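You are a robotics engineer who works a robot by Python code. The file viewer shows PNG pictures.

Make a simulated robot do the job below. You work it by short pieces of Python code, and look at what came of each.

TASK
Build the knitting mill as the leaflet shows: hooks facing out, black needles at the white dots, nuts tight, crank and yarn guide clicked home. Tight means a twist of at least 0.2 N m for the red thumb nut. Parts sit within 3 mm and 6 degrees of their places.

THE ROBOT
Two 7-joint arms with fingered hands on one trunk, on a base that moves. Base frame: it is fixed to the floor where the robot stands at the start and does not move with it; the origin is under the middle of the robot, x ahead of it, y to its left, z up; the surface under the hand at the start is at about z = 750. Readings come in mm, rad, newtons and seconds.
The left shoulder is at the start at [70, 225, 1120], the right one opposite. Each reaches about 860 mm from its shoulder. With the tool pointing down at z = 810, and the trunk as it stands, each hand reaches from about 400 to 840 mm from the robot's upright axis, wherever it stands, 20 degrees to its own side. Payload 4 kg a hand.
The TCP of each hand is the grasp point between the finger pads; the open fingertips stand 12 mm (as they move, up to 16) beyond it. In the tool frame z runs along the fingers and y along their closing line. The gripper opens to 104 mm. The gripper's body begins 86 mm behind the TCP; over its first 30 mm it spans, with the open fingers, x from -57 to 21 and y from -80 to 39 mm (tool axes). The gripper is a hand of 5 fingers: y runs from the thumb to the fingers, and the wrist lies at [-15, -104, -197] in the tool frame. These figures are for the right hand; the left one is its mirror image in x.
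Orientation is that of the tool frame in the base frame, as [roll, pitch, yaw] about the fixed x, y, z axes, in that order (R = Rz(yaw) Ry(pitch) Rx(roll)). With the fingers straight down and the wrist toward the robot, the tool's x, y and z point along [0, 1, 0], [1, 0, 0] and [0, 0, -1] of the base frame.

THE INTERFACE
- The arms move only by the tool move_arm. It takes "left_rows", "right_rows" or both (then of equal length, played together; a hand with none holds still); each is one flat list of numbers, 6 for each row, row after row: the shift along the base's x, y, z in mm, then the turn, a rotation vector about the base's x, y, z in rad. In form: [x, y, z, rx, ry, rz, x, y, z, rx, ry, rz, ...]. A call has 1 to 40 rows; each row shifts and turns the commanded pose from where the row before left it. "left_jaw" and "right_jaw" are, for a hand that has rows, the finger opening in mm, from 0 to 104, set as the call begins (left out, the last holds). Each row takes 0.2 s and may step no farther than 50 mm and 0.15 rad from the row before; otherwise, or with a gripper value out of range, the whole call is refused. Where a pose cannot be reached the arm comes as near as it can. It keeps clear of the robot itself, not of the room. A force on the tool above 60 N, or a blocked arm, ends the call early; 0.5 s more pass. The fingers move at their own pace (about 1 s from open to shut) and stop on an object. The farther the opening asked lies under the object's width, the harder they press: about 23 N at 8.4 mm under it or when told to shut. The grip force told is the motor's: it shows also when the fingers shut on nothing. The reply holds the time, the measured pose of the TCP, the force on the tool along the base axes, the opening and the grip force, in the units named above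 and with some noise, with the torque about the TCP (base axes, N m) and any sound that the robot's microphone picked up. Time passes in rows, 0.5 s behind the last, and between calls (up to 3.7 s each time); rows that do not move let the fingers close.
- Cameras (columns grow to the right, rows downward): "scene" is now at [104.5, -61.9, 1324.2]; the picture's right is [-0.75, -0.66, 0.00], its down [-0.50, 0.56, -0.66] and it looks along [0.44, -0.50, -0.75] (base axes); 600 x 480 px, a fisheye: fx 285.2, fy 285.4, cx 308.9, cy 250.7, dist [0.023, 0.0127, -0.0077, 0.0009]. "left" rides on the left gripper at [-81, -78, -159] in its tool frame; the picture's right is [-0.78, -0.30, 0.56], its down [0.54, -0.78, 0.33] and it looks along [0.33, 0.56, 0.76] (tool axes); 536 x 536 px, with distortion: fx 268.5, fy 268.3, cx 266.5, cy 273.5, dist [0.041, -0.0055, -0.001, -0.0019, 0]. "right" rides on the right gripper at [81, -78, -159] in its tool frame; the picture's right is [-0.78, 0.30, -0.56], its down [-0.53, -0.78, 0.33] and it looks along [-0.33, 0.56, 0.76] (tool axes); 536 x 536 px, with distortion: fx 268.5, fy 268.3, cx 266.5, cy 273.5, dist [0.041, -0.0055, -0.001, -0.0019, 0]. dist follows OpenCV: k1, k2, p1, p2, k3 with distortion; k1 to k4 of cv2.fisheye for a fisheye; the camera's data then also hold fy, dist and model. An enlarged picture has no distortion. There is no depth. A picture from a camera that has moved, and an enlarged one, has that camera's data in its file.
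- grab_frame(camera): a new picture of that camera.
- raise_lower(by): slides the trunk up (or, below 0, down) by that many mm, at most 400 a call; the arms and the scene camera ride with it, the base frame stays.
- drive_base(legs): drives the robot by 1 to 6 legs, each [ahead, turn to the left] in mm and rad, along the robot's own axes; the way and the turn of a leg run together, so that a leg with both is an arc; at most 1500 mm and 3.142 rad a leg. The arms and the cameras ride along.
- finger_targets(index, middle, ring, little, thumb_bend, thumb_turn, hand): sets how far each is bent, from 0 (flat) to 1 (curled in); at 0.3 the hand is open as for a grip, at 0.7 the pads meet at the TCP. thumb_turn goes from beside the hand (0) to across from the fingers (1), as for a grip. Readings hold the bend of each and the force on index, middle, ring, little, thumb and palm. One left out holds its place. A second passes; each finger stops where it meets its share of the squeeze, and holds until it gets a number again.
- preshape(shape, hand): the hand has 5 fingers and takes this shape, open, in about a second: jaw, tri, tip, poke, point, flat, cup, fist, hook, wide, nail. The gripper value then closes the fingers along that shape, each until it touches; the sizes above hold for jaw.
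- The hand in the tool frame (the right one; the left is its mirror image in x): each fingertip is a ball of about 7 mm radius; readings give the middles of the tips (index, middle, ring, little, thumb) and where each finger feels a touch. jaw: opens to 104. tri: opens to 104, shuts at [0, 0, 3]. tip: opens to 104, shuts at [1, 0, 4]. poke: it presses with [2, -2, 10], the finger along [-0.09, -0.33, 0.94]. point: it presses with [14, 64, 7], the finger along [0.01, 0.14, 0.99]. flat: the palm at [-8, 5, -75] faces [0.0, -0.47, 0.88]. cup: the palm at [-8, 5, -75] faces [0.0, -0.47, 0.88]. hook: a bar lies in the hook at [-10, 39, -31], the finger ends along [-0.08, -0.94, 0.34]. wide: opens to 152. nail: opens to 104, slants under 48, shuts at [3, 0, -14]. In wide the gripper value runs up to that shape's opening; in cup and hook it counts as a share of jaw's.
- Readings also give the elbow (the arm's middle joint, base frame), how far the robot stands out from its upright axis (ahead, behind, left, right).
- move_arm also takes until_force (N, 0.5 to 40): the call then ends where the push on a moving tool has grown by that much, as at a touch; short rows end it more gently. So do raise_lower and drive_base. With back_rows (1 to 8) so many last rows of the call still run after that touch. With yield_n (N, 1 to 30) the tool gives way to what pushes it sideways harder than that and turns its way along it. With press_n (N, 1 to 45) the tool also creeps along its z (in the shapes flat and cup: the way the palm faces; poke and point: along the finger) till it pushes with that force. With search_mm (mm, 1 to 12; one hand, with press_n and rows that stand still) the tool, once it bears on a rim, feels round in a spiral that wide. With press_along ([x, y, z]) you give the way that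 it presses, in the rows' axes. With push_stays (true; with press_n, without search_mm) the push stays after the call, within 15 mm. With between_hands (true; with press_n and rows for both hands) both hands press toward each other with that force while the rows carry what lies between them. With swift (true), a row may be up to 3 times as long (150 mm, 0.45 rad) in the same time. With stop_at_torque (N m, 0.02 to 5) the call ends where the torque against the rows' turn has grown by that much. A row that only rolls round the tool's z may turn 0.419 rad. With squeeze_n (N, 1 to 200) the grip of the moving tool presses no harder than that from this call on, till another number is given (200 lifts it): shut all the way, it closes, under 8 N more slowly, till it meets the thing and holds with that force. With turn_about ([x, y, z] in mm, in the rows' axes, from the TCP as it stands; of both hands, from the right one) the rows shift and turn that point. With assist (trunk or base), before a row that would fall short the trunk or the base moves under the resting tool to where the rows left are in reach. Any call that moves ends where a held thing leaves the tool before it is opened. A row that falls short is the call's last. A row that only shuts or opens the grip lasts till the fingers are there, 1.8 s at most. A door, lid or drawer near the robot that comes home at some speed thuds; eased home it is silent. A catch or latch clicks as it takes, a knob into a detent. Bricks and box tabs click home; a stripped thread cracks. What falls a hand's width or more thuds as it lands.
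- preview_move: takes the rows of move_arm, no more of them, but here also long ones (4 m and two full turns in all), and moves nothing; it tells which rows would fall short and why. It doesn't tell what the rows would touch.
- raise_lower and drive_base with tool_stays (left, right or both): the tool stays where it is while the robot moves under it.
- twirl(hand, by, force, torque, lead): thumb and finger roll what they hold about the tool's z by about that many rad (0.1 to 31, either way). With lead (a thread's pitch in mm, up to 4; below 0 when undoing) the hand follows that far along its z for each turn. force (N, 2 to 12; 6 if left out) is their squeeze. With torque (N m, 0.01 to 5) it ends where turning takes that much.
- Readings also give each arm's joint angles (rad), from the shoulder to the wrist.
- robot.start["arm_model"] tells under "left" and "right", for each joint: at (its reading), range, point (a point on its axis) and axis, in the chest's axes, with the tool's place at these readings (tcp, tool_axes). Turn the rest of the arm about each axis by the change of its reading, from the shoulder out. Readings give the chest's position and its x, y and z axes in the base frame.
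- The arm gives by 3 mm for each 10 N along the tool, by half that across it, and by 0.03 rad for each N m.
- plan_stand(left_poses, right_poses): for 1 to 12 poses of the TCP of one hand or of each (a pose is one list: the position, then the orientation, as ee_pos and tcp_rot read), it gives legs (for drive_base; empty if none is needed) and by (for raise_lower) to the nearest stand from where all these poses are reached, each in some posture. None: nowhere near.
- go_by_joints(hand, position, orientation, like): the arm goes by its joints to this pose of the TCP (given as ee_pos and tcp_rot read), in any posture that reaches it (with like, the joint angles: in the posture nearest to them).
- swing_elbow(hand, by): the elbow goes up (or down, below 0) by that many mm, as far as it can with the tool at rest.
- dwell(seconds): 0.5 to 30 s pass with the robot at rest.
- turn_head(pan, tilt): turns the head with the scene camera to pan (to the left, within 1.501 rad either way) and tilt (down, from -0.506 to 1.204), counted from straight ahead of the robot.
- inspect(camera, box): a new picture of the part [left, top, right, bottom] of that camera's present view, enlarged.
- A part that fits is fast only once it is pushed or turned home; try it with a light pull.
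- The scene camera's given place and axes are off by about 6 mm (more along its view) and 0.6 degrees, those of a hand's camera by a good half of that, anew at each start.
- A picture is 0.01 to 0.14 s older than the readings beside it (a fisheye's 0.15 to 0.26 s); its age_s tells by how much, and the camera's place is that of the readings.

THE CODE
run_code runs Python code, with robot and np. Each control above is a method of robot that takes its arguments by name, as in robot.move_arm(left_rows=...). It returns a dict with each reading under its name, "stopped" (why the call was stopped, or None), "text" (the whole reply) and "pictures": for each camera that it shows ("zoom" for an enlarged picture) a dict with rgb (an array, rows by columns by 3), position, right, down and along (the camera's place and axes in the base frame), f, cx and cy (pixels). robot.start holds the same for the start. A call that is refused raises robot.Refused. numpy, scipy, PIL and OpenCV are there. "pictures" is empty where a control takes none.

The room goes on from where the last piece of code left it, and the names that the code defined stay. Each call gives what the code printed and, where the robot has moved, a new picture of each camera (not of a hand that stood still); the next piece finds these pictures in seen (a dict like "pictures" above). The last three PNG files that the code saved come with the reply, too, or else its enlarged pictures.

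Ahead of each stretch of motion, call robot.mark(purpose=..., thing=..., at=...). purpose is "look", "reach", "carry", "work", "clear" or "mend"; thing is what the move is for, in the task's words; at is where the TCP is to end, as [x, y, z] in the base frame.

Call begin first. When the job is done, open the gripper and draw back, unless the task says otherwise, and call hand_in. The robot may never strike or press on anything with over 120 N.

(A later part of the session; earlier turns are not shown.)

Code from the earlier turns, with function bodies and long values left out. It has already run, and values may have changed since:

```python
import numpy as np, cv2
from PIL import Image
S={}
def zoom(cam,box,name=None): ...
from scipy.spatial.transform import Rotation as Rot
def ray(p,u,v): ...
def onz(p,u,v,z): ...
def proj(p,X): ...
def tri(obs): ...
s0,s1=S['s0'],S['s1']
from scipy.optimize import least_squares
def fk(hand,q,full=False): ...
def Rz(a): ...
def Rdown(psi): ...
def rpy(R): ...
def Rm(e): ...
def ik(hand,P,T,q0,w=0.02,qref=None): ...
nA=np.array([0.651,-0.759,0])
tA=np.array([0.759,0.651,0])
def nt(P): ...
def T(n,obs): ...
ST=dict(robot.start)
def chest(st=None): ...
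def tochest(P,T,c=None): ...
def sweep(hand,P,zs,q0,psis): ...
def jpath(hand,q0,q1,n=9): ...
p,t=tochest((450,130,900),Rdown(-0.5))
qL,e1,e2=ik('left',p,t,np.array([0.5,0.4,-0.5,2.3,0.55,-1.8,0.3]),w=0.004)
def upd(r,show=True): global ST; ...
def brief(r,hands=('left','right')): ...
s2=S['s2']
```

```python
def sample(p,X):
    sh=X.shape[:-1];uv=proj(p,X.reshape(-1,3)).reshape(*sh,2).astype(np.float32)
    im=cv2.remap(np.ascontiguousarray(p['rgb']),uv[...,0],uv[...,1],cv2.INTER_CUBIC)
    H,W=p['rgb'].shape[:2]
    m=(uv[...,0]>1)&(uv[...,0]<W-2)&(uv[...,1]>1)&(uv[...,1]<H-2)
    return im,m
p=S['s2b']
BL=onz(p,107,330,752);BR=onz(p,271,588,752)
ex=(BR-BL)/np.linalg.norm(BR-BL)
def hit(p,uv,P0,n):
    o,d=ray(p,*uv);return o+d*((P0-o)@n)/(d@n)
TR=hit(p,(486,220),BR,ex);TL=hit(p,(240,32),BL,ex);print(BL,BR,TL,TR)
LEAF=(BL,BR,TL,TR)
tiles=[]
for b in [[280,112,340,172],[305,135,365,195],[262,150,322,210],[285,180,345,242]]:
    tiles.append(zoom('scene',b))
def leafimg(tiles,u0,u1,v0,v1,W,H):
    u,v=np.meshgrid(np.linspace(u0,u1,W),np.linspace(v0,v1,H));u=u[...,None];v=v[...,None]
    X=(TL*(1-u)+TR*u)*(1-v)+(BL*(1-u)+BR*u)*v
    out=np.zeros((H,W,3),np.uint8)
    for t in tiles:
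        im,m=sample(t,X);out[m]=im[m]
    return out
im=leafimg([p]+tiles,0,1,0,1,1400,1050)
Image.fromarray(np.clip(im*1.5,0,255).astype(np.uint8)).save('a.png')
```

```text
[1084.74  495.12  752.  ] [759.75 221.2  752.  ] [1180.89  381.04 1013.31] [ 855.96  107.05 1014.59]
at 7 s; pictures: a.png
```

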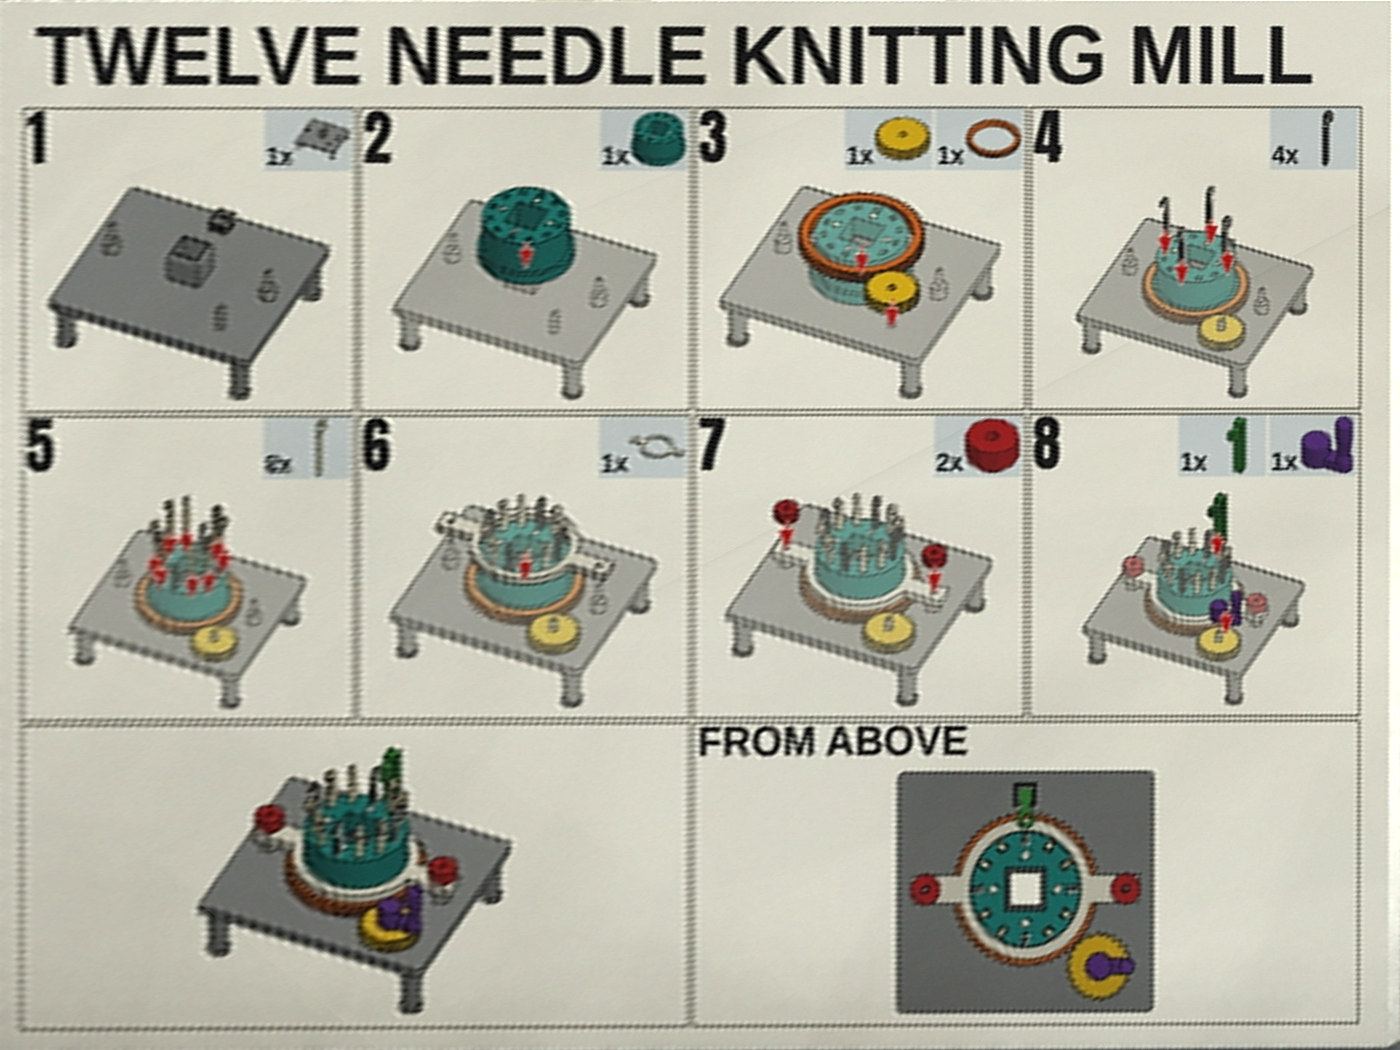

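```python
p=S['s2a']
L1=onz(p,173,506,752);L2=onz(p,530,432,752);print(L1,L2,np.linalg.norm(L1-L2))
for z in (800,810,820):
    print(z,[onz(p,*uv,z).round() for uv in [(110,436),(545,347),(467,161),(84,225)]])
z=812
for n,uv in dict(hubL=(277,303),hubR=(347,291),shaft=(184,368),stud=(328,364),sockL=(447,266),sockR=(488,259)).items(): print(n,onz(p,*uv,z))
print('chair',onz(s2,78,335,0),onz(s2,118,300,0),onz(s2,80,255,480),onz(s2,30,345,480),'desk corner',onz(s2,100,205,750),onz(s2,0,241,750))
print('mat',tri([(s2,315,343),(S['l2'],320,332),(s0,159,387)]),tri([(s2,353,356),(S['l2'],354,283),(s0,190,361)]))
print('cab',tri([(s2,287,360),(S['l2'],331,373)]))
zoom('scene',[178,160,228,210],'s2c')
im=leafimg(tiles,0.6,0.86,0.7,0.98,900,730)
Image.fromarray(np.clip(im*1.5,0,255).astype(np.uint8)).save('a.png');Image.fromarray(S['s2c']['rgb']).save('b.png')
```

```text
[819.11 742.12 752.  ] [931.72 608.39 752.  ] 174.82858921154983
800 [array([804., 748., 800.]), array([939., 593., 800.]), array([1113.,  741.,  800.]), array([981., 899., 800.])]
810 [array([791., 734., 810.]), array([923., 582., 810.]), array([1095.,  727.,  810.]), array([965., 883., 810.])]
820 [array([778., 721., 820.]), array([908., 572., 820.]), array([1076.,  714.,  820.]), array([949., 867., 820.])]
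hubL [919.25 731.26 812.  ]
hubR [940.58 704.5  812.  ]
shaft [850.77 736.63 812.  ]
stud [874.68 672.37 812.  ]
sockL [979.16 669.96 812.  ]
sockR [992.23 653.59 812.  ]
chair [ 316.88 1613.52    0.  ] [ 666.34 1513.86    0.  ] [ 607.32 1464.61  480.  ] [  76.79 1271.73  480.  ] desk corner [ 738.15 1218.48  750.  ] [ 329.46 1742.34  750.  ]
mat (array([786.08, 198.94,  90.36]), array([1.01, 3.34, 2.57])) (array([708.25,  -2.06, 226.73]), array([12.39,  8.32,  4.29]))
cab (array([698.73, 315.83,  -5.25]), array([1.54, 1.54]))
at 7 s; pictures: a.png, b.png
```

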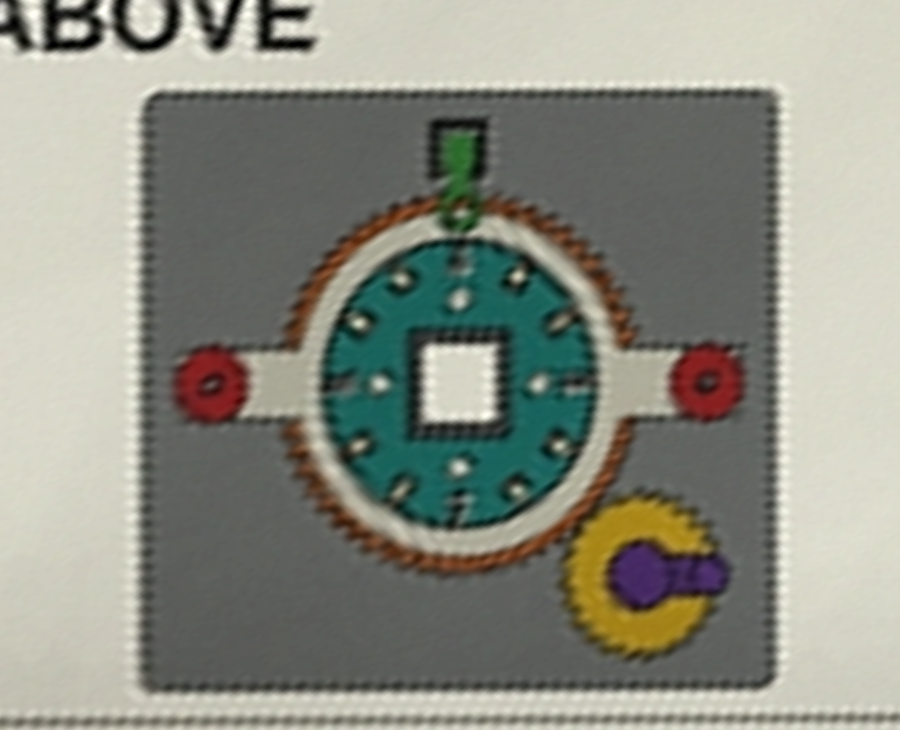

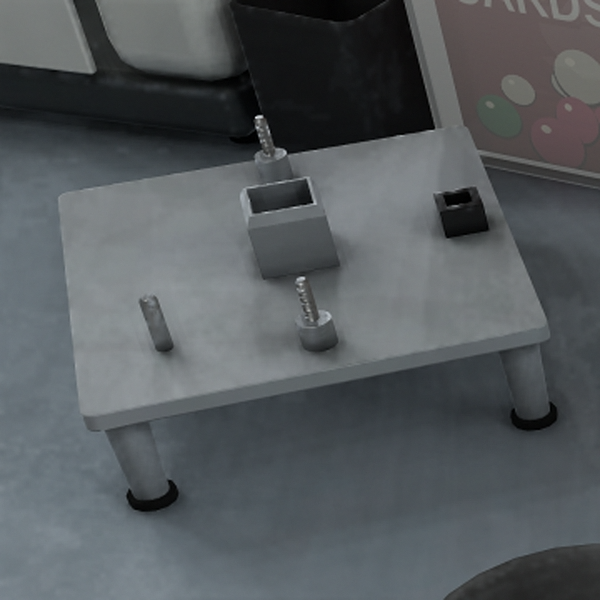

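```python
from scipy import ndimage as ndi
CAL={c:np.zeros(6) for c in ('scene','left','right')}
def cor(p,cal=None,extra=None):
    c=(cal or CAL)[p['cam']]
    Rc=np.stack([p['right'],p['down'],p['along']],1).astype(float)
    u,_,vt=np.linalg.svd(Rc);Rc=u@vt
    pos=np.array(p['position'],float)+Rc@c[:3];Rn=Rc@Rot.from_rotvec(c[3:]).as_matrix()
    if extra is not None:
        pos=pos+extra[:3];Rn=Rot.from_rotvec(extra[3:]).as_matrix()@Rn
    q=dict(p);q.update(position=pos,right=Rn[:,0],down=Rn[:,1],along=Rn[:,2]);return q
for k,p in S.items():
    p['cam']={'s':'scene','r':'right','l':'left'}[k[0]];p['view']=k[:2]
def grab(cam,view):
    p=robot.grab_frame(camera=cam)['pictures'][cam];p['cam']=cam;p['view']=view;S[view]=p;return p
def zat(view,X,half=None):
    b=S[view];cam=b['cam'];H,W=b['rgb'].shape[:2]
    half=half or (50 if cam=='scene' else 45)
    u,v=proj(cor(b),X)
    u=int(np.clip(round(u),half,W-half));v=int(np.clip(round(v),half,H-half))
    p=robot.inspect(camera=cam,box=[u-half,v-half,u+half,v+half])['pictures']['zoom'];p['cam']=cam;p['view']=view
    return p
def blob(p,X,rmm,kind,search=7):
    pc=cor(p);uv=proj(pc,X);sc=p['f']/((np.array(X)-pc['position'])@pc['along']);r=rmm*sc
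    H,W=p['rgb'].shape[:2]
    if not(r<uv[0]<W-r and r<uv[1]<H-r): return None
    im=p['rgb'].astype(np.float32)
    g=im.min(2) if kind=='white' else -im.max(2)
    dog=ndi.gaussian_filter(g,r*0.5)-ndi.gaussian_filter(g,r*1.1)
    yy,xx=np.mgrid[:H,:W];m=np.hypot(xx-uv[0],yy-uv[1])<search*sc
    i=np.argmax(np.where(m,dog,-1e9));v,u=divmod(i,W)
    for it in range(2):
        d=np.hypot(xx-u,yy-v);gs=ndi.gaussian_filter(g,0.7)
        bg=np.median(gs[(d>1.25*r)&(d<1.5*r)]);fg=np.percentile(gs[d<0.7*r],30)
        lab,n=ndi.label((gs>(bg+fg)/2)&(d<1.45*r))
        if n==0:return None
        k=np.bincount(lab[(d<r)&(lab>0)]).argmax();mm=ndi.binary_fill_holes(lab==k)
        v,u=ndi.center_of_mass(mm)
    return u,v,r,mm
def sheet(items,name='a.png',n=8,sz=120):
    rows=(len(items)+n-1)//n;out=np.zeros((rows*sz,n*sz,3),np.uint8)
    for i,(lab,p,u,v,r) in enumerate(items):
        k=sz/(6*r);M=np.array([[k,0,sz/2-k*u],[0,k,sz/2-k*v]])
        t=cv2.warpAffine(np.ascontiguousarray(p['rgb']),M,(sz,sz),flags=cv2.INTER_CUBIC)
        cv2.drawMarker(t,(sz//2,sz//2),(255,0,255),cv2.MARKER_CROSS,10);cv2.putText(t,lab,(2,12),0,0.42,(0,0,255),1)
        out[i//n*sz:(i//n+1)*sz,i%n*sz:(i%n+1)*sz]=t
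    Image.fromarray(out).save(name)
LM={'dotF':([316.6,-468.9,802],4,'white'),'dotL':([327,-429.7,802],4,'white'),'dotR':([276.7,-459,802],4,'white'),'dotN':([287,-420,802],4,'white'),
 'nut1':([672.8,-346.4,769],2.7,'dark'),'nut2':([499.7,-438.6,767],2.7,'dark'),'earF':([612.3,-343.9,764],3,'dark'),'earN':([493.4,-210.2,765],3,'dark'),'eye':([721,-398,825],3,'dark')}
LM['pin']=(onz(cor(S['s0a']),438,412,766),3.5,'dark');print(LM['pin'])
OBS=[]
def observe(pics,names,search=7):
    items=[];obs=[]
    for p in pics:
      for n in names:
        X,r,kind=LM[n]
        if isinstance(p,str):
            b=S[p];uv=proj(cor(b),X);H,W=b['rgb'].shape[:2]
            if not(8<uv[0]<W-8 and 8<uv[1]<H-8) or (np.array(X)-b['position'])@b['along']<0: continue
            z=zat(p,X)
        else: z=p
        o=blob(z,X,r,kind,search)
        if o is None: continue
        items.append((f"{len(obs)} {z['view']} {n}",z,o[0],o[1],o[2]));obs.append((n,z,o[0],o[1]))
    if items: sheet(items)
    return obs
new=observe([S['s0a'],S['s0b'],'r0','s2','l2'],list(LM))
```

```text
(array([ 355.27, -558.45,  766.  ]), 3.5, 'dark')
at 7 s; pictures: a.png
```

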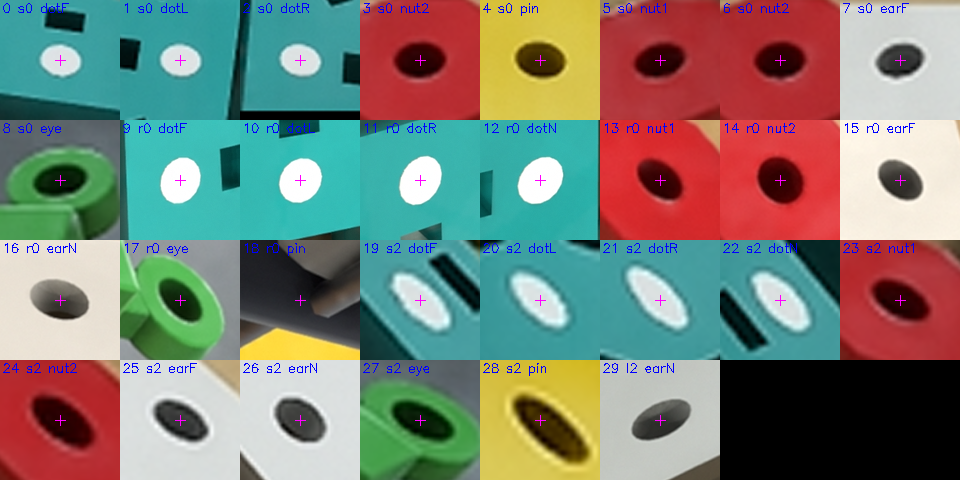

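```python
OBS+=[o for i,o in enumerate(new) if i not in(6,18)]
new=observe([S['l0']],['nut1','earF','earN'],5);OBS+=new
EXTRA={};PRI=[]
def ba(verbose=True,obs=None):
    obs=obs or OBS
    names=sorted({o[0] for o in obs});views=sorted({o[1]['view'] for o in obs});cams=['scene','left','right']
    x0=np.r_[np.concatenate([CAL[c] for c in cams]),np.concatenate([EXTRA.get(v,np.zeros(6)) for v in views]),np.concatenate([LM[n][0] for n in names])]
    nv=len(views);pre=[]
    for n,p,u,v in obs:
        Rc=np.stack([p['right'],p['down'],p['along']],1).astype(float);U,_,Vt=np.linalg.svd(Rc);Rc=U@Vt
        q=dict(p);q.update(right=np.eye(3)[0],down=np.eye(3)[1],along=np.eye(3)[2]);d=ray(q,u,v)[1]
        pre.append((cams.index(p['cam']),views.index(p['view']),names.index(n),np.array(p['position'],float),Rc,d,max(0.5/p['f'],0.0004)))
    ci,vi,ni=[np.array([a[k] for a in pre]) for k in range(3)];P0=np.array([a[3] for a in pre]);RC=np.array([a[4] for a in pre]);D=np.array([a[5] for a in pre]);SG=np.array([a[6] for a in pre])
    def un(x): return x[:18].reshape(3,6),x[18:18+6*nv].reshape(nv,6),x[18+6*nv:].reshape(-1,3)
    def res(x):
        c,e,X=un(x)
        pos=P0+np.einsum('nij,nj->ni',RC,c[ci,:3])+e[vi,:3]
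        d=Rot.from_rotvec(e[vi,3:]).apply(np.einsum('nij,nj->ni',RC,Rot.from_rotvec(c[ci,3:]).apply(D)))
        w=X[ni]-pos;L=np.linalg.norm(w,axis=1)
        return np.cross(w/L[:,None],d),L
    def f(x):
        c,e,X=un(x);r,L=res(x);Xd=dict(zip(names,X))
        pr=[np.atleast_1d(g(Xd)) for g in PRI]
        return np.concatenate([(r/SG[:,None]).ravel(),(c/np.array([[5]*3+[.008]*3,[3]*3+[.005]*3,[3]*3+[.005]*3])).ravel(),(e/np.array([.4]*3+[.0012]*3)).ravel()]+pr)
    s=least_squares(f,x0,x_scale='jac');c,e,X=un(s.x)
    cov=np.linalg.pinv(s.jac.T@s.jac);sd=np.sqrt(np.diag(cov))
    for i,k in enumerate(cams): CAL[k]=c[i].copy()
    for i,v in enumerate(views): EXTRA[v]=e[i].copy()
    for i,n in enumerate(names): LM[n]=(X[i].copy(),)+tuple(LM[n][1:])
    r,L=res(s.x);err=np.linalg.norm(r,axis=1)*L
    print('cost',round(2*s.cost,1),'dof',2*len(obs)-3*len(names),'rms mm',np.sqrt((err**2).mean()).round(2),'worst',[(obs[i][0],obs[i][1]['view'],round(err[i],2)) for i in np.argsort(-err)[:3]])
    for i,k in enumerate(cams): print(k,c[i,:3],c[i,3:]*1000,'sd',sd[6*i:6*i+3],sd[6*i+3:6*i+6]*1000)
    if verbose:
        for i,n in enumerate(names):
            if verbose is True or n in verbose: print(n,X[i],nt(X[i]),sd[18+6*nv+3*i:][:3])
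PRI=[lambda X:(np.array([X[k][2] for k in('dotL','dotR','dotN')])-X['dotF'][2])/0.1,lambda X:(X['nut1'][2]-X['nut2'][2])/0.1,lambda X:(X['earF'][2]-X['earN'][2])/0.1]
ba()
robot.mark(purpose='reach',thing='drum',at=[302,-444,790])
r=upd(robot.turn_head(pan=0.0,tilt=0.85),False)
r=upd(robot.drive_base(legs=[[0,-0.857]],tool_stays='right'))
```

```text
cost 4.7 dof 32 rms mm 0.12 worst [('pin', 's2', np.float64(0.37)), ('dotR', 's2', np.float64(0.35)), ('nut2', 's2', np.float64(0.16))]
scene [ 4.52  0.83 -0.31] [ 0.11 -1.25  1.6 ] sd [1.11 2.52 2.02] [2.8  2.32 2.41]
left [0.54 0.16 1.86] [-0.59 -0.56  0.28] sd [1.93 2.05 2.33] [3.75 4.26 3.78]
right [-1.17  1.27 -3.95] [ 0.76 -1.34 -0.41] sd [2.05 1.92 1.83] [3.22 3.38 2.77]
dotF [ 312.58 -467.13  806.05] [558.04 -66.86 806.05] [1.67 2.06 2.55]
dotL [ 322.6  -427.49  806.06] [534.47 -33.44 806.06] [1.6  1.91 2.55]
dotN [ 282.93 -417.47  806.05] [501.05 -57.03 806.05] [1.56 1.87 2.55]
dotR [ 272.89 -457.14  806.05] [524.62 -90.47 806.05] [1.64 2.02 2.55]
earF [ 610.82 -343.14  764.01] [658.08 240.23 764.01] [1.94 1.94 2.31]
earN [ 492.82 -208.09  764.01] [478.76 238.59 764.01] [1.5  1.57 2.31]
eye [ 717.32 -396.4   827.45] [767.84 286.38 827.45] [2.47 2.2  2.4 ]
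nut1 [ 671.18 -345.49  771.89] [699.16 284.51 771.89] [2.17 2.05 2.41]
nut2 [ 492.35 -435.61  771.89] [651.15  90.11 771.89] [1.85 2.   2.41]
pin [ 355.42 -566.57  758.56] [661.4  -99.07 758.56] [ 4.97  9.88 10.76]
t=9.9 stopped=None base=[0.6, -0.2, -0.129] chest=[0.8, -1.2, 1119.5]
 left: [463.3, 70.5, 900.4] yaw=-36.1 tilt=0.1 F=[-0.2, 1.0, 0.0] T=[0.01, -0.02, -0.03] gap=103.6 grip=0.1 ff=[0.0, 0.0, 0.0, 0.0, 0.1, 0.0] q=[0.66, 0.66, -0.59, 2.3, 0.81, -1.66, 0.52]
 right: [379.9, -440.9, 945.0] yaw=-0.2 tilt=0.2 F=[0.7, -0.5, -0.1] T=[0.01, 0.0, 0.0] gap=103.6 grip=0.0 ff=[0.0, 0.0, 0.0, 0.0, 0.0, 0.1] q=[-0.18, 2.57, -0.45, 2.2, 0.95, 0.04, 1.38]
 cut short: leg 1
at 10 s; pictures: scene, left, a.png
```

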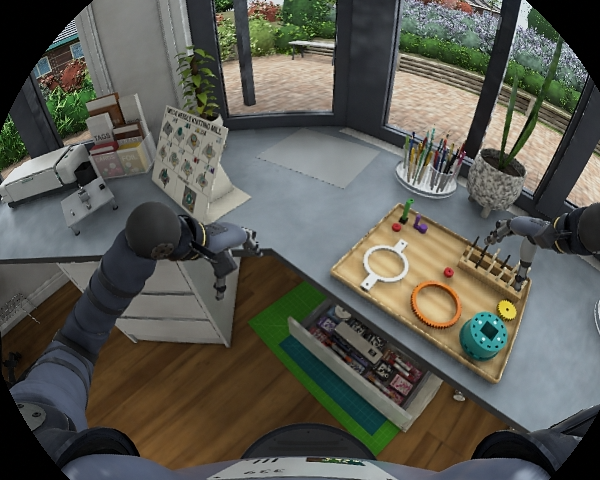

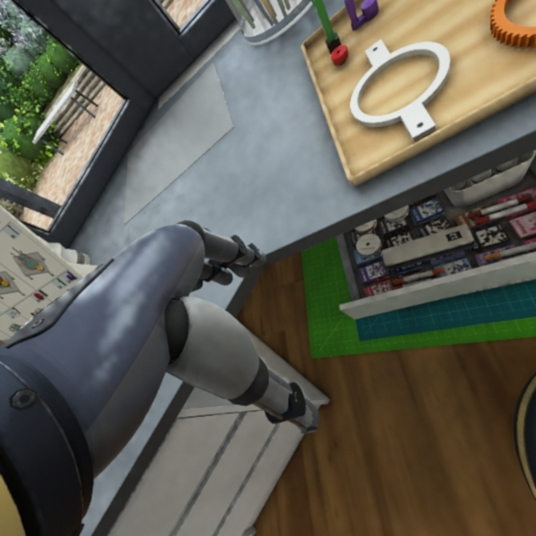

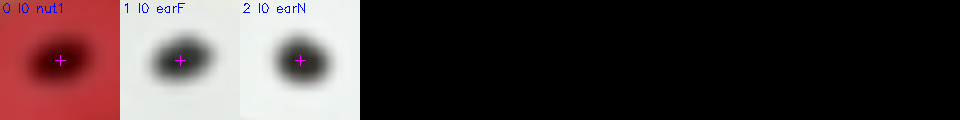

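```python
VN=[3]
def views(cams=('scene','left','right')):
    VN[0]+=1;out=[]
    for c in cams:
        v=c[0]+str(VN[0]);grab(c,v);out.append(v)
    return out
vs=views(('scene','left'));print(vs)
new=observe(vs,list(LM),4)
robot.mark(purpose='reach',thing='drum',at=[298,-442,790])
r=upd(robot.drive_base(legs=[[0,-0.730]]))
```

```text
['s4', 'l4']
t=12.3 stopped=None base=[-1.2, -0.0, -0.854] chest=[1.2, -0.8, 1119.5]
 left: [393.4, -254.9, 900.5] yaw=-77.9 tilt=0.1 F=[1.0, -0.8, 0.8] T=[0.02, -0.03, -0.02] gap=103.6 grip=0.2 ff=[0.0, 0.1, 0.0, 0.1, 0.1, 0.0] q=[0.66, 0.66, -0.59, 2.3, 0.81, -1.66, 0.52]
 right: [-7.2, -581.2, 946.5] yaw=-41.8 tilt=0.2 F=[0.4, -0.1, 0.3] T=[0.0, 0.03, -0.01] gap=103.6 grip=0.2 ff=[0.0, 0.0, 0.1, 0.1, 0.0, 0.0] q=[-0.18, 2.57, -0.45, 2.2, 0.95, 0.04, 1.38]
at 12 s; pictures: scene, right, left, a.png
```

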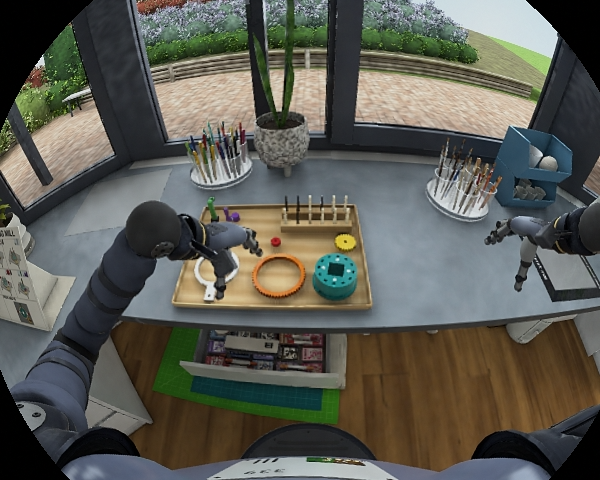

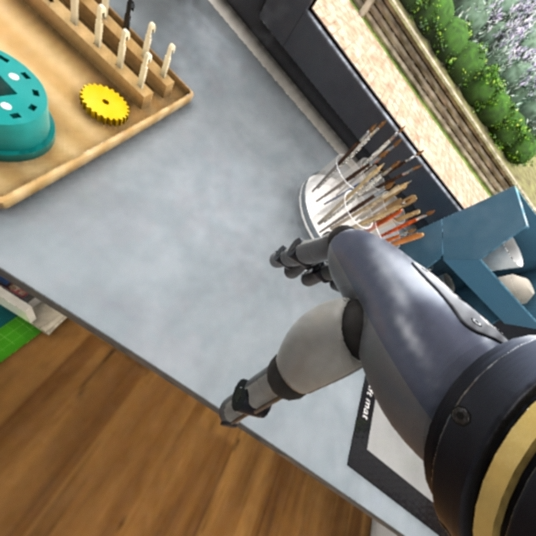

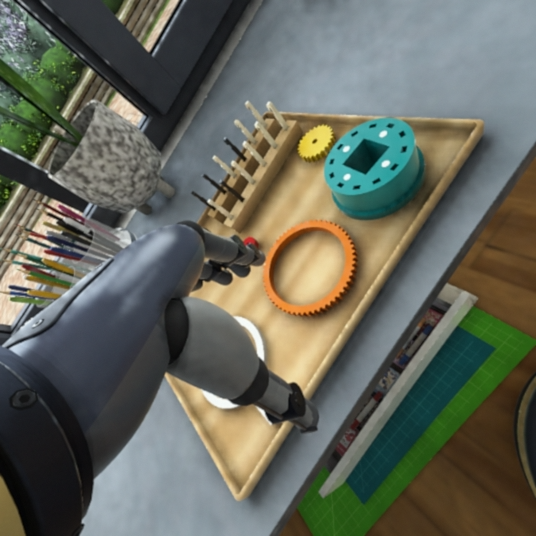

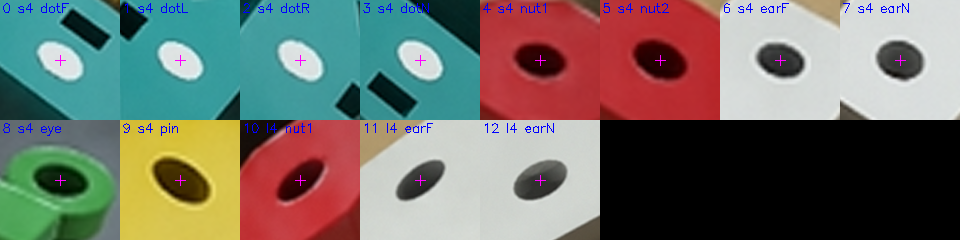

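```python
OBS+=new
LM['pin']=(onz(cor(S['s0a']),438,412,768),3.5,'dark')
vs=views();print(vs)
new=observe(vs,list(LM),5)
```

```text
['s5', 'l5', 'r5']
at 12 s; pictures: a.png
```

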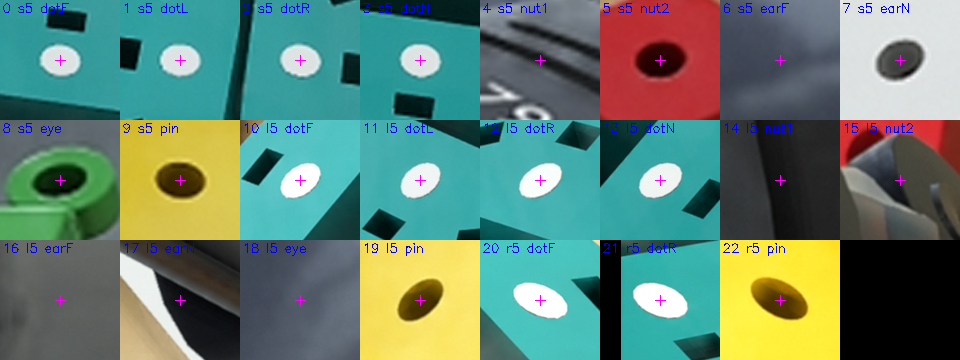

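```python
OBS+=[o for i,o in enumerate(new) if i not in(4,6,14,15,16,17,18)]
ba()
def cv_(p): return cor(p,extra=EXTRA.get(p['view']))
def W(n,t,z): return nA*n+tA*t+np.array([0,0,z])
a=-np.radians(49.0);nA=np.array([np.cos(a),np.sin(a),0]);tA=np.array([-np.sin(a),np.cos(a),0])
def top(p,C,half,z=None,ppm=6,grid=10,up=None):
    # top-down view about C on the plane z; picture up = nA, picture left = tA
    C=np.array(C,float);z=C[2] if z is None else z;N=int(2*half*ppm)
    up=nA if up is None else up;lf=np.array([-up[1],up[0],0])
    g=(np.arange(N)-N/2+.5)/ppm;a,b=np.meshgrid(g,g)
    X=np.array([C[0],C[1],z])-a[...,None]*lf-b[...,None]*up
    im,m=sample(cv_(p),X);im=im.copy();im[~m]=0
    if grid:
        for k in np.arange(-(half//grid)*grid,half+.1,grid):
            for l in np.arange(-(half//grid)*grid,half+.1,grid):
                cv2.drawMarker(im,(int(N/2+k*ppm),int(N/2+l*ppm)),(255,0,255) if(k or l) else (255,0,0),cv2.MARKER_CROSS,5 if(k or l) else 14)
    return im
def save(ims,name='a.png'):
    H=max(i.shape[0] for i in ims);Image.fromarray(np.hstack([np.pad(i,((0,H-i.shape[0]),(0,0),(0,0))) for i in ims])).save(name)
DR=np.mean([LM[k][0] for k in('dotF','dotL','dotR','dotN')],0);print('drum',DR,nt(DR))
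zd=[zat('s5',DR),zat('l5',DR,60)]
save([top(z,DR,60,ppm=5) for z in zd])
RG=W(535,90,766)
zr=[zat('s5',RG),zat('l5',RG,70)]
save([top(z,RG,75,ppm=4) for z in zr],'b.png')
zn=[zat('l5',W(750,-15,810),60),zat('r5',W(750,-70,810),45)]
save([z['rgb'] for z in zn],'c.png')
```

```text
cost 21.0 dof 90 rms mm 0.19 worst [('pin', 's2', np.float64(1.06)), ('dotR', 's2', np.float64(0.58)), ('earN', 'l0', np.float64(0.29))]
scene [ 3.9   0.13 -0.05] [-1.31 -1.24  1.03] sd [0.77 1.79 1.67] [1.75 1.63 1.74]
left [-0.55  0.77  2.39] [0.29 0.42 1.84] sd [1.43 1.08 1.8 ] [1.91 2.73 2.5 ]
right [-2.7   0.16 -4.33] [-1.56  1.44 -1.41] sd [1.61 1.32 1.7 ] [2.18 2.44 2.01]
dotF [ 312.34 -465.36  807.53] [556.54 -65.88 807.53] [1.15 1.26 2.14]
dotL [ 322.32 -425.85  807.52] [533.05 -32.59 807.52] [1.1  1.18 2.14]
dotN [ 282.81 -415.89  807.53] [499.77 -56.09 807.53] [1.06 1.14 2.14]
dotR [ 272.84 -455.37  807.55] [523.25 -89.36 807.55] [1.11 1.23 2.14]
earF [ 610.73 -342.24  763.74] [657.34 240.74 763.74] [1.46 1.35 2.15]
earN [ 492.63 -207.23  763.74] [477.99 239.   763.74] [1.11 1.03 2.14]
eye [ 717.21 -395.4   827.15] [767.01 286.96 827.15] [1.87 1.59 2.22]
nut1 [ 671.09 -344.55  771.65] [698.39 285.05 771.65] [1.61 1.45 2.19]
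nut2 [ 492.41 -434.69  771.66] [650.49  90.75 771.66] [1.34 1.36 2.19]
pin [ 351.08 -556.59  768.93] [651.01 -95.87 768.93] [1.35 1.54 2.24]
drum [ 297.58 -440.62  807.54] [527.77 -64.49 807.54]
at 12 s; pictures: a.png, b.png, c.png
```

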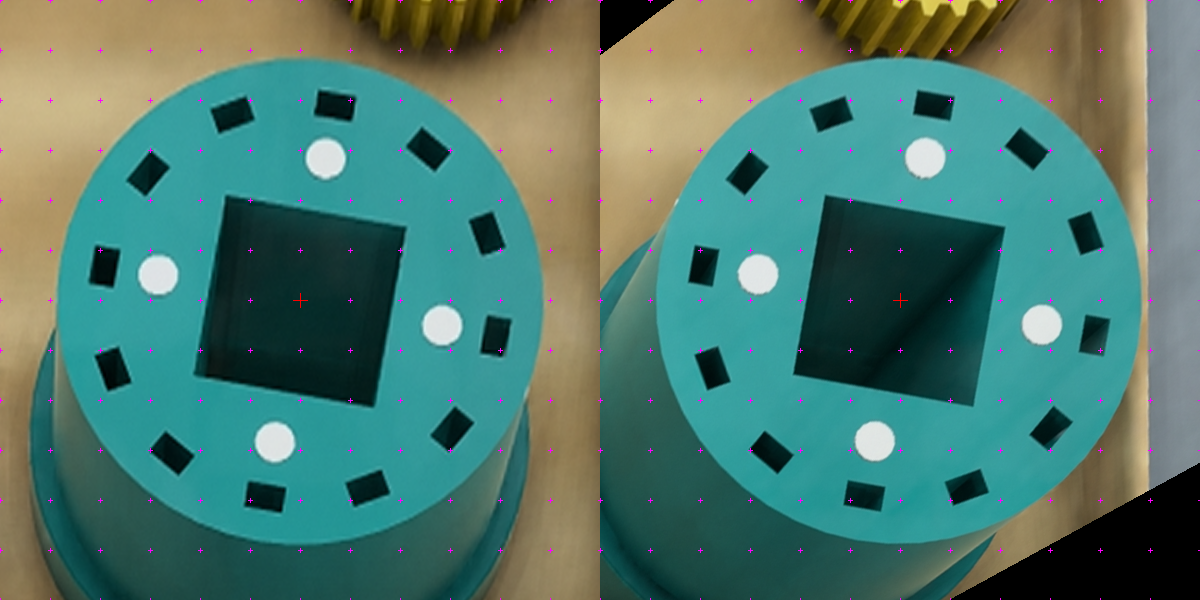

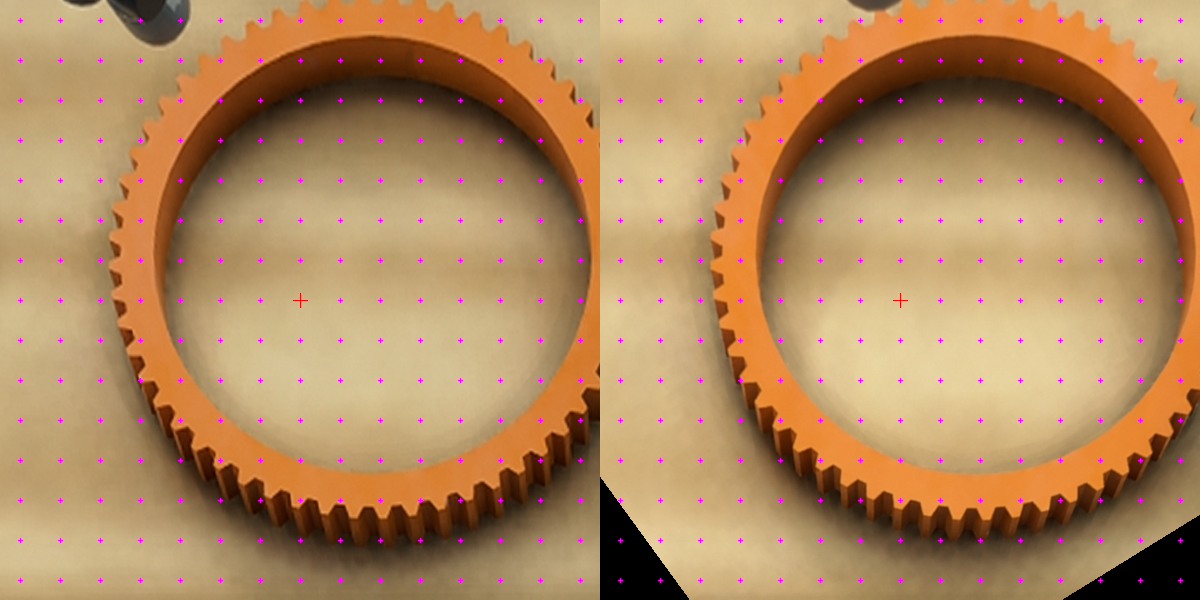

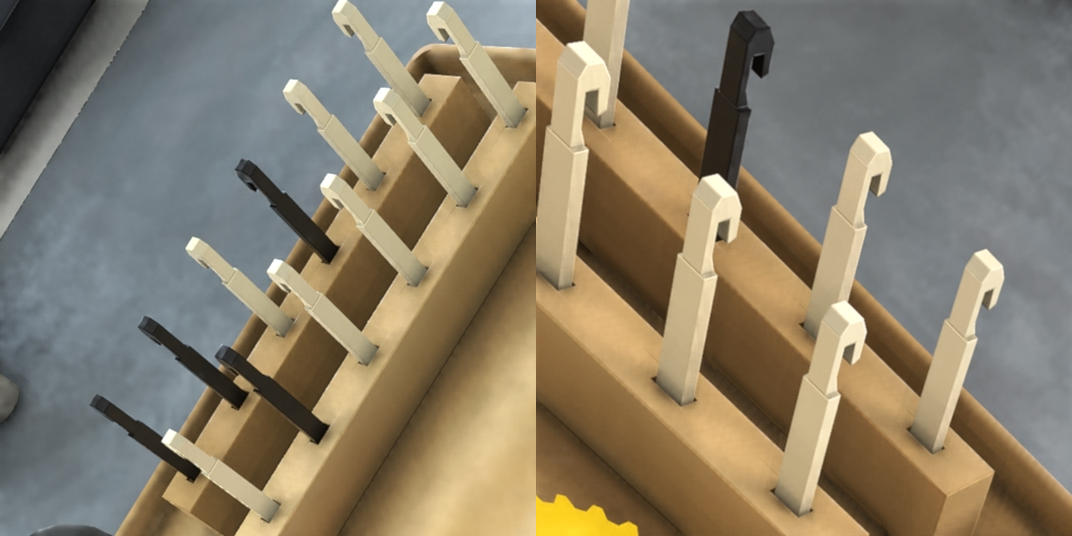

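```python
def rad(d): return np.radians(d)
HA=rad(-49.0)
QN=np.array([0.9,0.7,-0.9,1.8,0.7,-1.4,0.8])
Pg=DR+tA*5;Pg[2]=880
p,t=tochest(Pg,Rdown(HA))
qR,e1,e2=ik('right',p,t,QN,w=0.004);print(qR,e1,e2)
jpath('right',ST['right_joint angles'],qR)
def edges(p,C,z,r0,r1,fn,n=180,sign=1):
    # radial edge points of a colour measure fn (inside high if sign=1)
    pc=cv_(p);an=np.linspace(0,2*np.pi,n,endpoint=False);rr=np.arange(r0,r1,0.1)
    X=np.stack([C[0]+np.cos(an)[:,None]*rr,C[1]+np.sin(an)[:,None]*rr,np.full((n,len(rr)),z)],-1)
    im,m=sample(pc,X);g=ndi.gaussian_filter1d(fn(im.astype(float)),2,axis=1,order=1)*-sign
    k=g.argmax(1);ok=m.all(1)
    return X[np.arange(n),k],an,ok,g.max(1)
def circfit(P,r=None):
    c=P[:,:2].mean(0)
    f=lambda x:np.hypot(P[:,0]-x[0],P[:,1]-x[1])-(x[2] if r is None else r)
    s=least_squares(f,[c[0],c[1],np.linalg.norm(P[:,:2]-c,axis=1).mean()],loss='cauchy',f_scale=0.15)
    return s.x,np.median(abs(f(s.x)))
for z in (767,769,771):
  for p in zr:
    P,an,ok,g=edges(p,W(544,71.5,z),z,50,58,lambda im:(im[...,0]-im[...,2])+0.5*im[...,0],sign=-1)
    x,e=circfit(P[ok]);print(z,p['view'],nt(np.r_[x[:2],z]),x[2].round(2),e.round(2))
```

```text
[ 1.01  0.45 -1.07  1.98  0.54 -1.74  1.15] 0.008056073505019731 2.388948670893023e-05
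0.0 [  -8. -583.  946.] z-axis [-0. -0. -1.] elbow [-220. -373. 1384.] wrist [ -95. -524. 1144.]
0.12 [ -40. -617.  931.] z-axis [ 0.06 -0.05 -1.  ] elbow [-297. -384. 1332.] wrist [-128. -534. 1119.]
0.25 [ -52. -634.  897.] z-axis [ 0.1  -0.06 -0.99] elbow [-349. -398. 1259.] wrist [-137. -539. 1081.]
0.38 [ -34. -634.  855.] z-axis [ 0.14 -0.03 -0.99] elbow [-368. -416. 1176.] wrist [-117. -540. 1041.]
0.5 [  13. -620.  819.] z-axis [ 0.15  0.03 -0.99] elbow [-352. -437. 1094.] wrist [ -70. -535. 1009.]
0.62 [  83. -593.  801.] z-axis [ 0.14  0.08 -0.99] elbow [-305. -461. 1025.] wrist [  -1. -520.  995.]
0.75 [ 163. -553.  805.] z-axis [ 0.11  0.11 -0.99] elbow [-231. -480.  979.] wrist [  79. -489. 1003.]
0.88 [ 239. -500.  833.] z-axis [ 0.06  0.09 -0.99] elbow [-141. -490.  959.] wrist [ 157. -440. 1032.]
1.0 [ 301. -437.  880.] z-axis [-0. -0. -1.] elbow [ -45. -484.  967.] wrist [ 222. -368. 1077.]
767 s5 [545.55  71.69 767.  ] 54.57 0.07
767 l5 [545.58  71.16 767.  ] 54.74 0.04
769 s5 [544.07  71.42 769.  ] 54.37 0.06
769 l5 [544.19  71.35 769.  ] 54.36 0.04
771 s5 [542.59  71.16 771.  ] 54.19 0.05
771 l5 [542.8   71.54 771.  ] 53.99 0.04
at 12 s; pictures: none, as the robot has not moved
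```

```python
RG=W(544.15,71.38,769)
Pg=W(520,-90,945)
p,t=tochest(Pg,Rdown(HA))
qR,e1,e2=ik('right',p,t,np.array([1.1,0.8,-1.2,2.0,0.8,-1.5,1.2]),w=0.004);print(qR,e1,e2)
robot.mark(purpose='reach',thing='drum',at=(DR+tA*5-[0,0,20]).tolist())
r=upd(robot.go_by_joints(hand='right',position=Pg.tolist(),orientation=rpy(Rdown(HA)).tolist(),like=qR.tolist()))
r=upd(robot.preshape(shape='wide',hand='right'),False);print(r['right_fingertips'],r['right_finger_gap'])
```

```text
[ 1.3   0.59 -1.18  2.06  0.83 -1.72  1.25] 0.00021830371568962889 1.7128104073838348e-06
t=16.6 stopped=None base=[-1.2, -0.0, -0.852] chest=[0.7, -1.0, 1120.0]
 left: [393.2, -254.8, 900.8] yaw=-77.8 tilt=0.2 F=[0.4, 0.0, -0.5] T=[0.01, -0.03, -0.02] gap=103.6 grip=0.0 ff=[0.1, 0.0, 0.0, 0.0, 0.0, 0.0] q=[0.66, 0.66, -0.59, 2.3, 0.8, -1.66, 0.52]
 right: [272.9, -452.0, 944.2] yaw=-48.8 tilt=0.3 F=[-0.5, 0.1, -0.1] T=[0.01, 0.03, 0.01] gap=103.7 grip=0.1 ff=[0.1, 0.0, 0.0, 0.0, 0.1, 0.0] q=[1.27, 0.58, -1.15, 2.06, 0.81, -1.73, 1.23]
[[6.1, 82.1, -13.5], [-11.4, 82.4, -13.0], [-27.2, 81.3, -14.9], [-45.0, 74.4, -34.9], [0.2, -83.1, -14.3]] 150.6
at 18 s; pictures: scene, right
```

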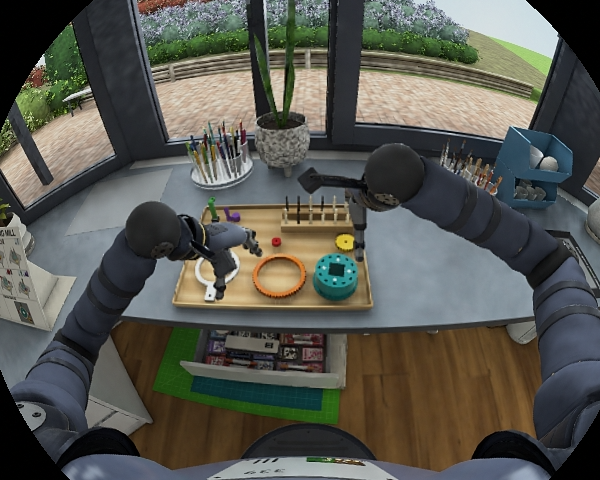

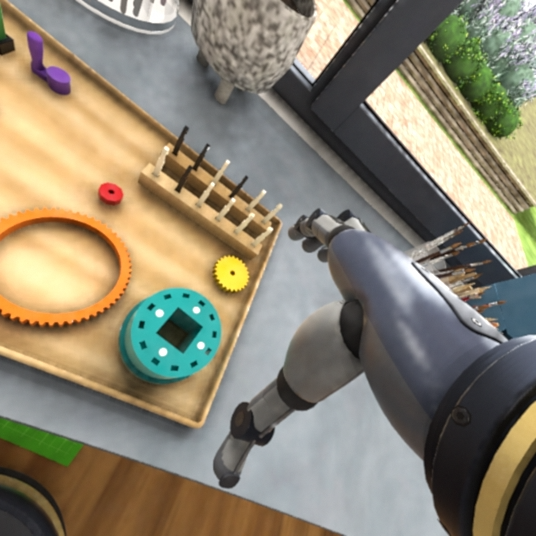

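```python
vs=views(('right',))
new=observe(vs,['dotF','dotL','dotR','dotN','nut2','pin'],4);OBS+=new;ba(False)
def pose(h): return np.array(ST[h+'_ee_pos'],float),Rm(ST[h+'_tcp_rot'])
def yaw(R): return np.arctan2(R[1,1],R[0,1])
def curve(P0,R0_,wps,blend=40):
    # dense samples of (P, rotation) through waypoints (P,R[,blend]); corners rounded
    Ps=[np.array(P0,float)]+[np.array(w[0],float) for w in wps];Rs=[R0_]
    for w in wps: Rs.append(Rs[-1] if w[1] is None else w[1])
    bl=[0]+[(w[2] if len(w)>2 else blend) for w in wps]
    rv=[Rot.from_matrix(Rs[i+1]@Rs[i].T).as_rotvec() for i in range(len(wps))]
    L=[max(np.linalg.norm(Ps[i+1]-Ps[i]),np.linalg.norm(rv[i])*300,1e-6) for i in range(len(wps))]
    def at(i,s): return Ps[i]+(Ps[i+1]-Ps[i])*s,Rot.from_rotvec(rv[i]*s)*Rot.from_matrix(Rs[i])
    out=[]
    for i in range(len(wps)):
        b0=min(bl[i],L[i]/2,L[i-1]/2) if i>0 else 0
        b1=min(bl[i+1],L[i]/2,L[i+1]/2) if i<len(wps)-1 else 0
        for s in np.linspace(b0/L[i],1-b1/L[i],30): out.append(at(i,s))
        if b1>0:
            A=at(i,1-b1/L[i]);B=at(i,1);C=at(i+1,b1/L[i+1])
            ra=(A[1]*B[1].inv()).as_rotvec();rc=(C[1]*B[1].inv()).as_rotvec()
            for s in np.linspace(0,1,20)[1:-1]:
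                out.append((A[0]*(1-s)**2+2*s*(1-s)*B[0]+s*s*C[0],Rot.from_rotvec(ra*(1-s)**2+rc*s*s)*B[1]))
    return np.array([o[0] for o in out]),Rot.concatenate([o[1] for o in out])
def clen(c,v,w):
    P,R=c;d=np.maximum(np.linalg.norm(np.diff(P,axis=0),axis=1)/v,(R[1:]*R[:-1].inv()).magnitude()/w)+1e-9
    return np.r_[0,np.cumsum(d)]
def prof(n,e0=2,e1=3):
    k=np.arange(n)+1.0;w=np.minimum(1,np.minimum(k/(e0+.5),(n+1-k)/(e1+.5)));return w
def nrows(s,e0=2,e1=3):
    n=1
    while prof(n,e0,e1).sum()<s:n+=1
    return n
def torows(c,s,n,e0=2,e1=3):
    from scipy.spatial.transform import Slerp
    P,R=c;w=prof(n,e0,e1);u=np.clip(np.r_[0,np.cumsum(w)]/w.sum()*s[-1],0,s[-1])
    Pi=np.stack([np.interp(u,s,P[:,k]) for k in range(3)],1);Ri=Slerp(s,R)(u)
    return np.hstack([np.diff(Pi,axis=0),(Ri[1:]*Ri[:-1].inv()).as_rotvec()])
def plan(v=42,w=0.135,e0=2,e1=3,**hw):
    cs={h:curve(*pose(h),wp) for h,wp in hw.items() if wp};ss={h:clen(c,v,w) for h,c in cs.items()}
    n=max(nrows(s[-1],e0,e1) for s in ss.values())
    return {h:torows(cs[h],ss[h],n,e0,e1) for h in cs}
def go(left=None,right=None,v=42,w=0.135,e0=2,e1=3,check=True,show=True,tail=0,**kw):
    rows=plan(v,w,e0,e1,left=left,right=right)
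    args={h+'_rows':np.vstack([r,np.zeros((tail,6))]).ravel().round(5).tolist() for h,r in rows.items()}
    if check:
        t=robot.preview_move(**args)['text']
        if check=='print' or not t.startswith('Every') and 'short' in t and 'no row' not in t.lower():
            print('PREVIEW:',t)
            if check!='force': raise RuntimeError('preview')
    r=upd(robot.move_arm(**args,**kw),False)
    if show: brief(r,list(rows))
    return r
DR=np.mean([LM[k][0] for k in('dotF','dotL','dotR','dotN')],0);print(DR)
G=DR+tA*5;G[2]=786
try: go(right=[(G+[0,0,60],Rdown(HA)),(G,None)],check='print')
except RuntimeError: pass
```

```text
cost 25.1 dof 102 rms mm 0.2 worst [('pin', 's2', np.float64(1.05)), ('dotR', 's2', np.float64(0.68)), ('earN', 'l0', np.float64(0.46))]
scene [ 3.77 -0.79 -0.25] [-1.8  -1.69  0.45] sd [0.73 1.7  1.65] [1.66 1.37 1.41]
left [-1.18  1.03  3.28] [0.86 0.96 0.66] sd [1.38 1.   1.7 ] [1.78 2.45 2.19]
right [-1.22  0.23 -3.31] [-0.14 -0.75 -1.96] sd [1.27 1.06 1.59] [1.83 1.81 1.54]
[ 298.6  -441.43  806.94]
PREVIEW: every row is in reach
right fingertips at the last pose, as now bent (base frame): [[361.0, -496.0, 800.0], [348.0, -507.0, 800.0], [334.0, -517.0, 802.0], [318.0, -524.0, 822.0], [248.0, -375.0, 801.0]]
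at 18 s; pictures: scene, a.png
```

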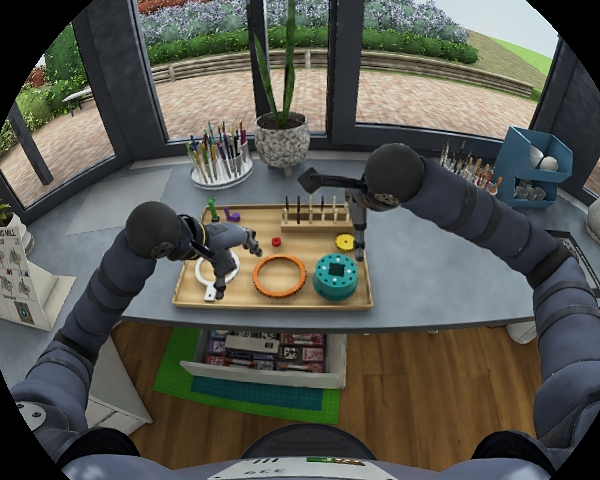

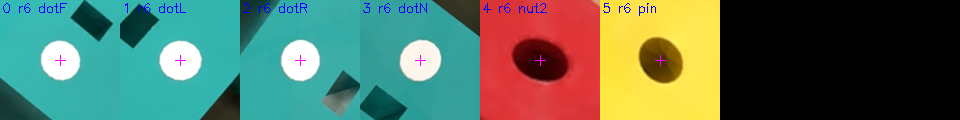

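```python
def go(left=None,right=None,v=42,w=0.135,e0=2,e1=3,check=True,show=True,tail=0,**kw):
    rows=plan(v,w,e0,e1,left=left,right=right)
    args={h+'_rows':np.vstack([r,np.zeros((tail,6))]).ravel().round(5).tolist() for h,r in rows.items()}
    if check:
        t=robot.preview_move(**args)['text']
        if not t.startswith('every row is in reach'):
            print('PREVIEW:',t);raise RuntimeError('preview')
    r=upd(robot.move_arm(**args,**kw),False)
    if show: brief(r,list(rows))
    return r
def still(h,n=1,show=True,**kw):
    if 'jaw' in kw: kw[h+'_jaw']=kw.pop('jaw')
    r=upd(robot.move_arm(**{h+'_rows':[0]*6*n},**kw),False)
    if show: brief(r,[h]);print(' tips',r[h+'_fingertips'])
    return r
r=go(right=[(G+[0,0,60],Rdown(HA)),(G,None)],right_jaw=132);print(r['right_fingertips'])
r=still('right',1,jaw=80,squeeze_n=16)
```

```text
t=19.2 stopped=None base=[-1.2, -0.0, -0.852] chest=[0.8, -1.0, 1119.0]
 right: [302.8, -438.3, 784.9] yaw=-49.1 tilt=0.3 F=[0.1, 0.4, 0.1] T=[-0.01, -0.03, -0.02] gap=131.4 grip=0.0 ff=[0.0, 0.0, 0.0, 0.0, 0.0, 0.1] q=[1.03, 0.51, -1.36, 1.88, 0.48, -1.48, 1.32]
 right joints allow a turn about the tool's z of: [1.92, -3.84]
[[5.5, 71.6, -6.2], [-10.6, 73.2, -5.3], [-28.0, 74.2, -8.9], [-43.0, 70.4, -29.6], [-0.2, -73.5, -6.2]]
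t=20.8 stopped=None base=[-1.2, -0.0, -0.852] chest=[0.7, -0.9, 1119.0]
 right: [301.5, -437.8, 787.1] yaw=-49.1 tilt=0.3 F=[-0.5, -0.3, 1.5] T=[0.0, -0.01, 0.04] gap=92.2 grip=16.2 ff=[14.7, 5.3, 0.9, 0.1, 21.7, 0.1] q=[1.03, 0.51, -1.36, 1.89, 0.48, -1.48, 1.32]
 right joints allow a turn about the tool's z of: [1.92, -3.84]
 tips [[6.3, 56.9, 3.5], [-11.1, 52.5, 4.3], [-28.4, 49.7, 0.3], [-43.1, 50.1, -14.6], [-0.9, -57.2, 2.0]]
at 21 s; pictures: scene, right
```

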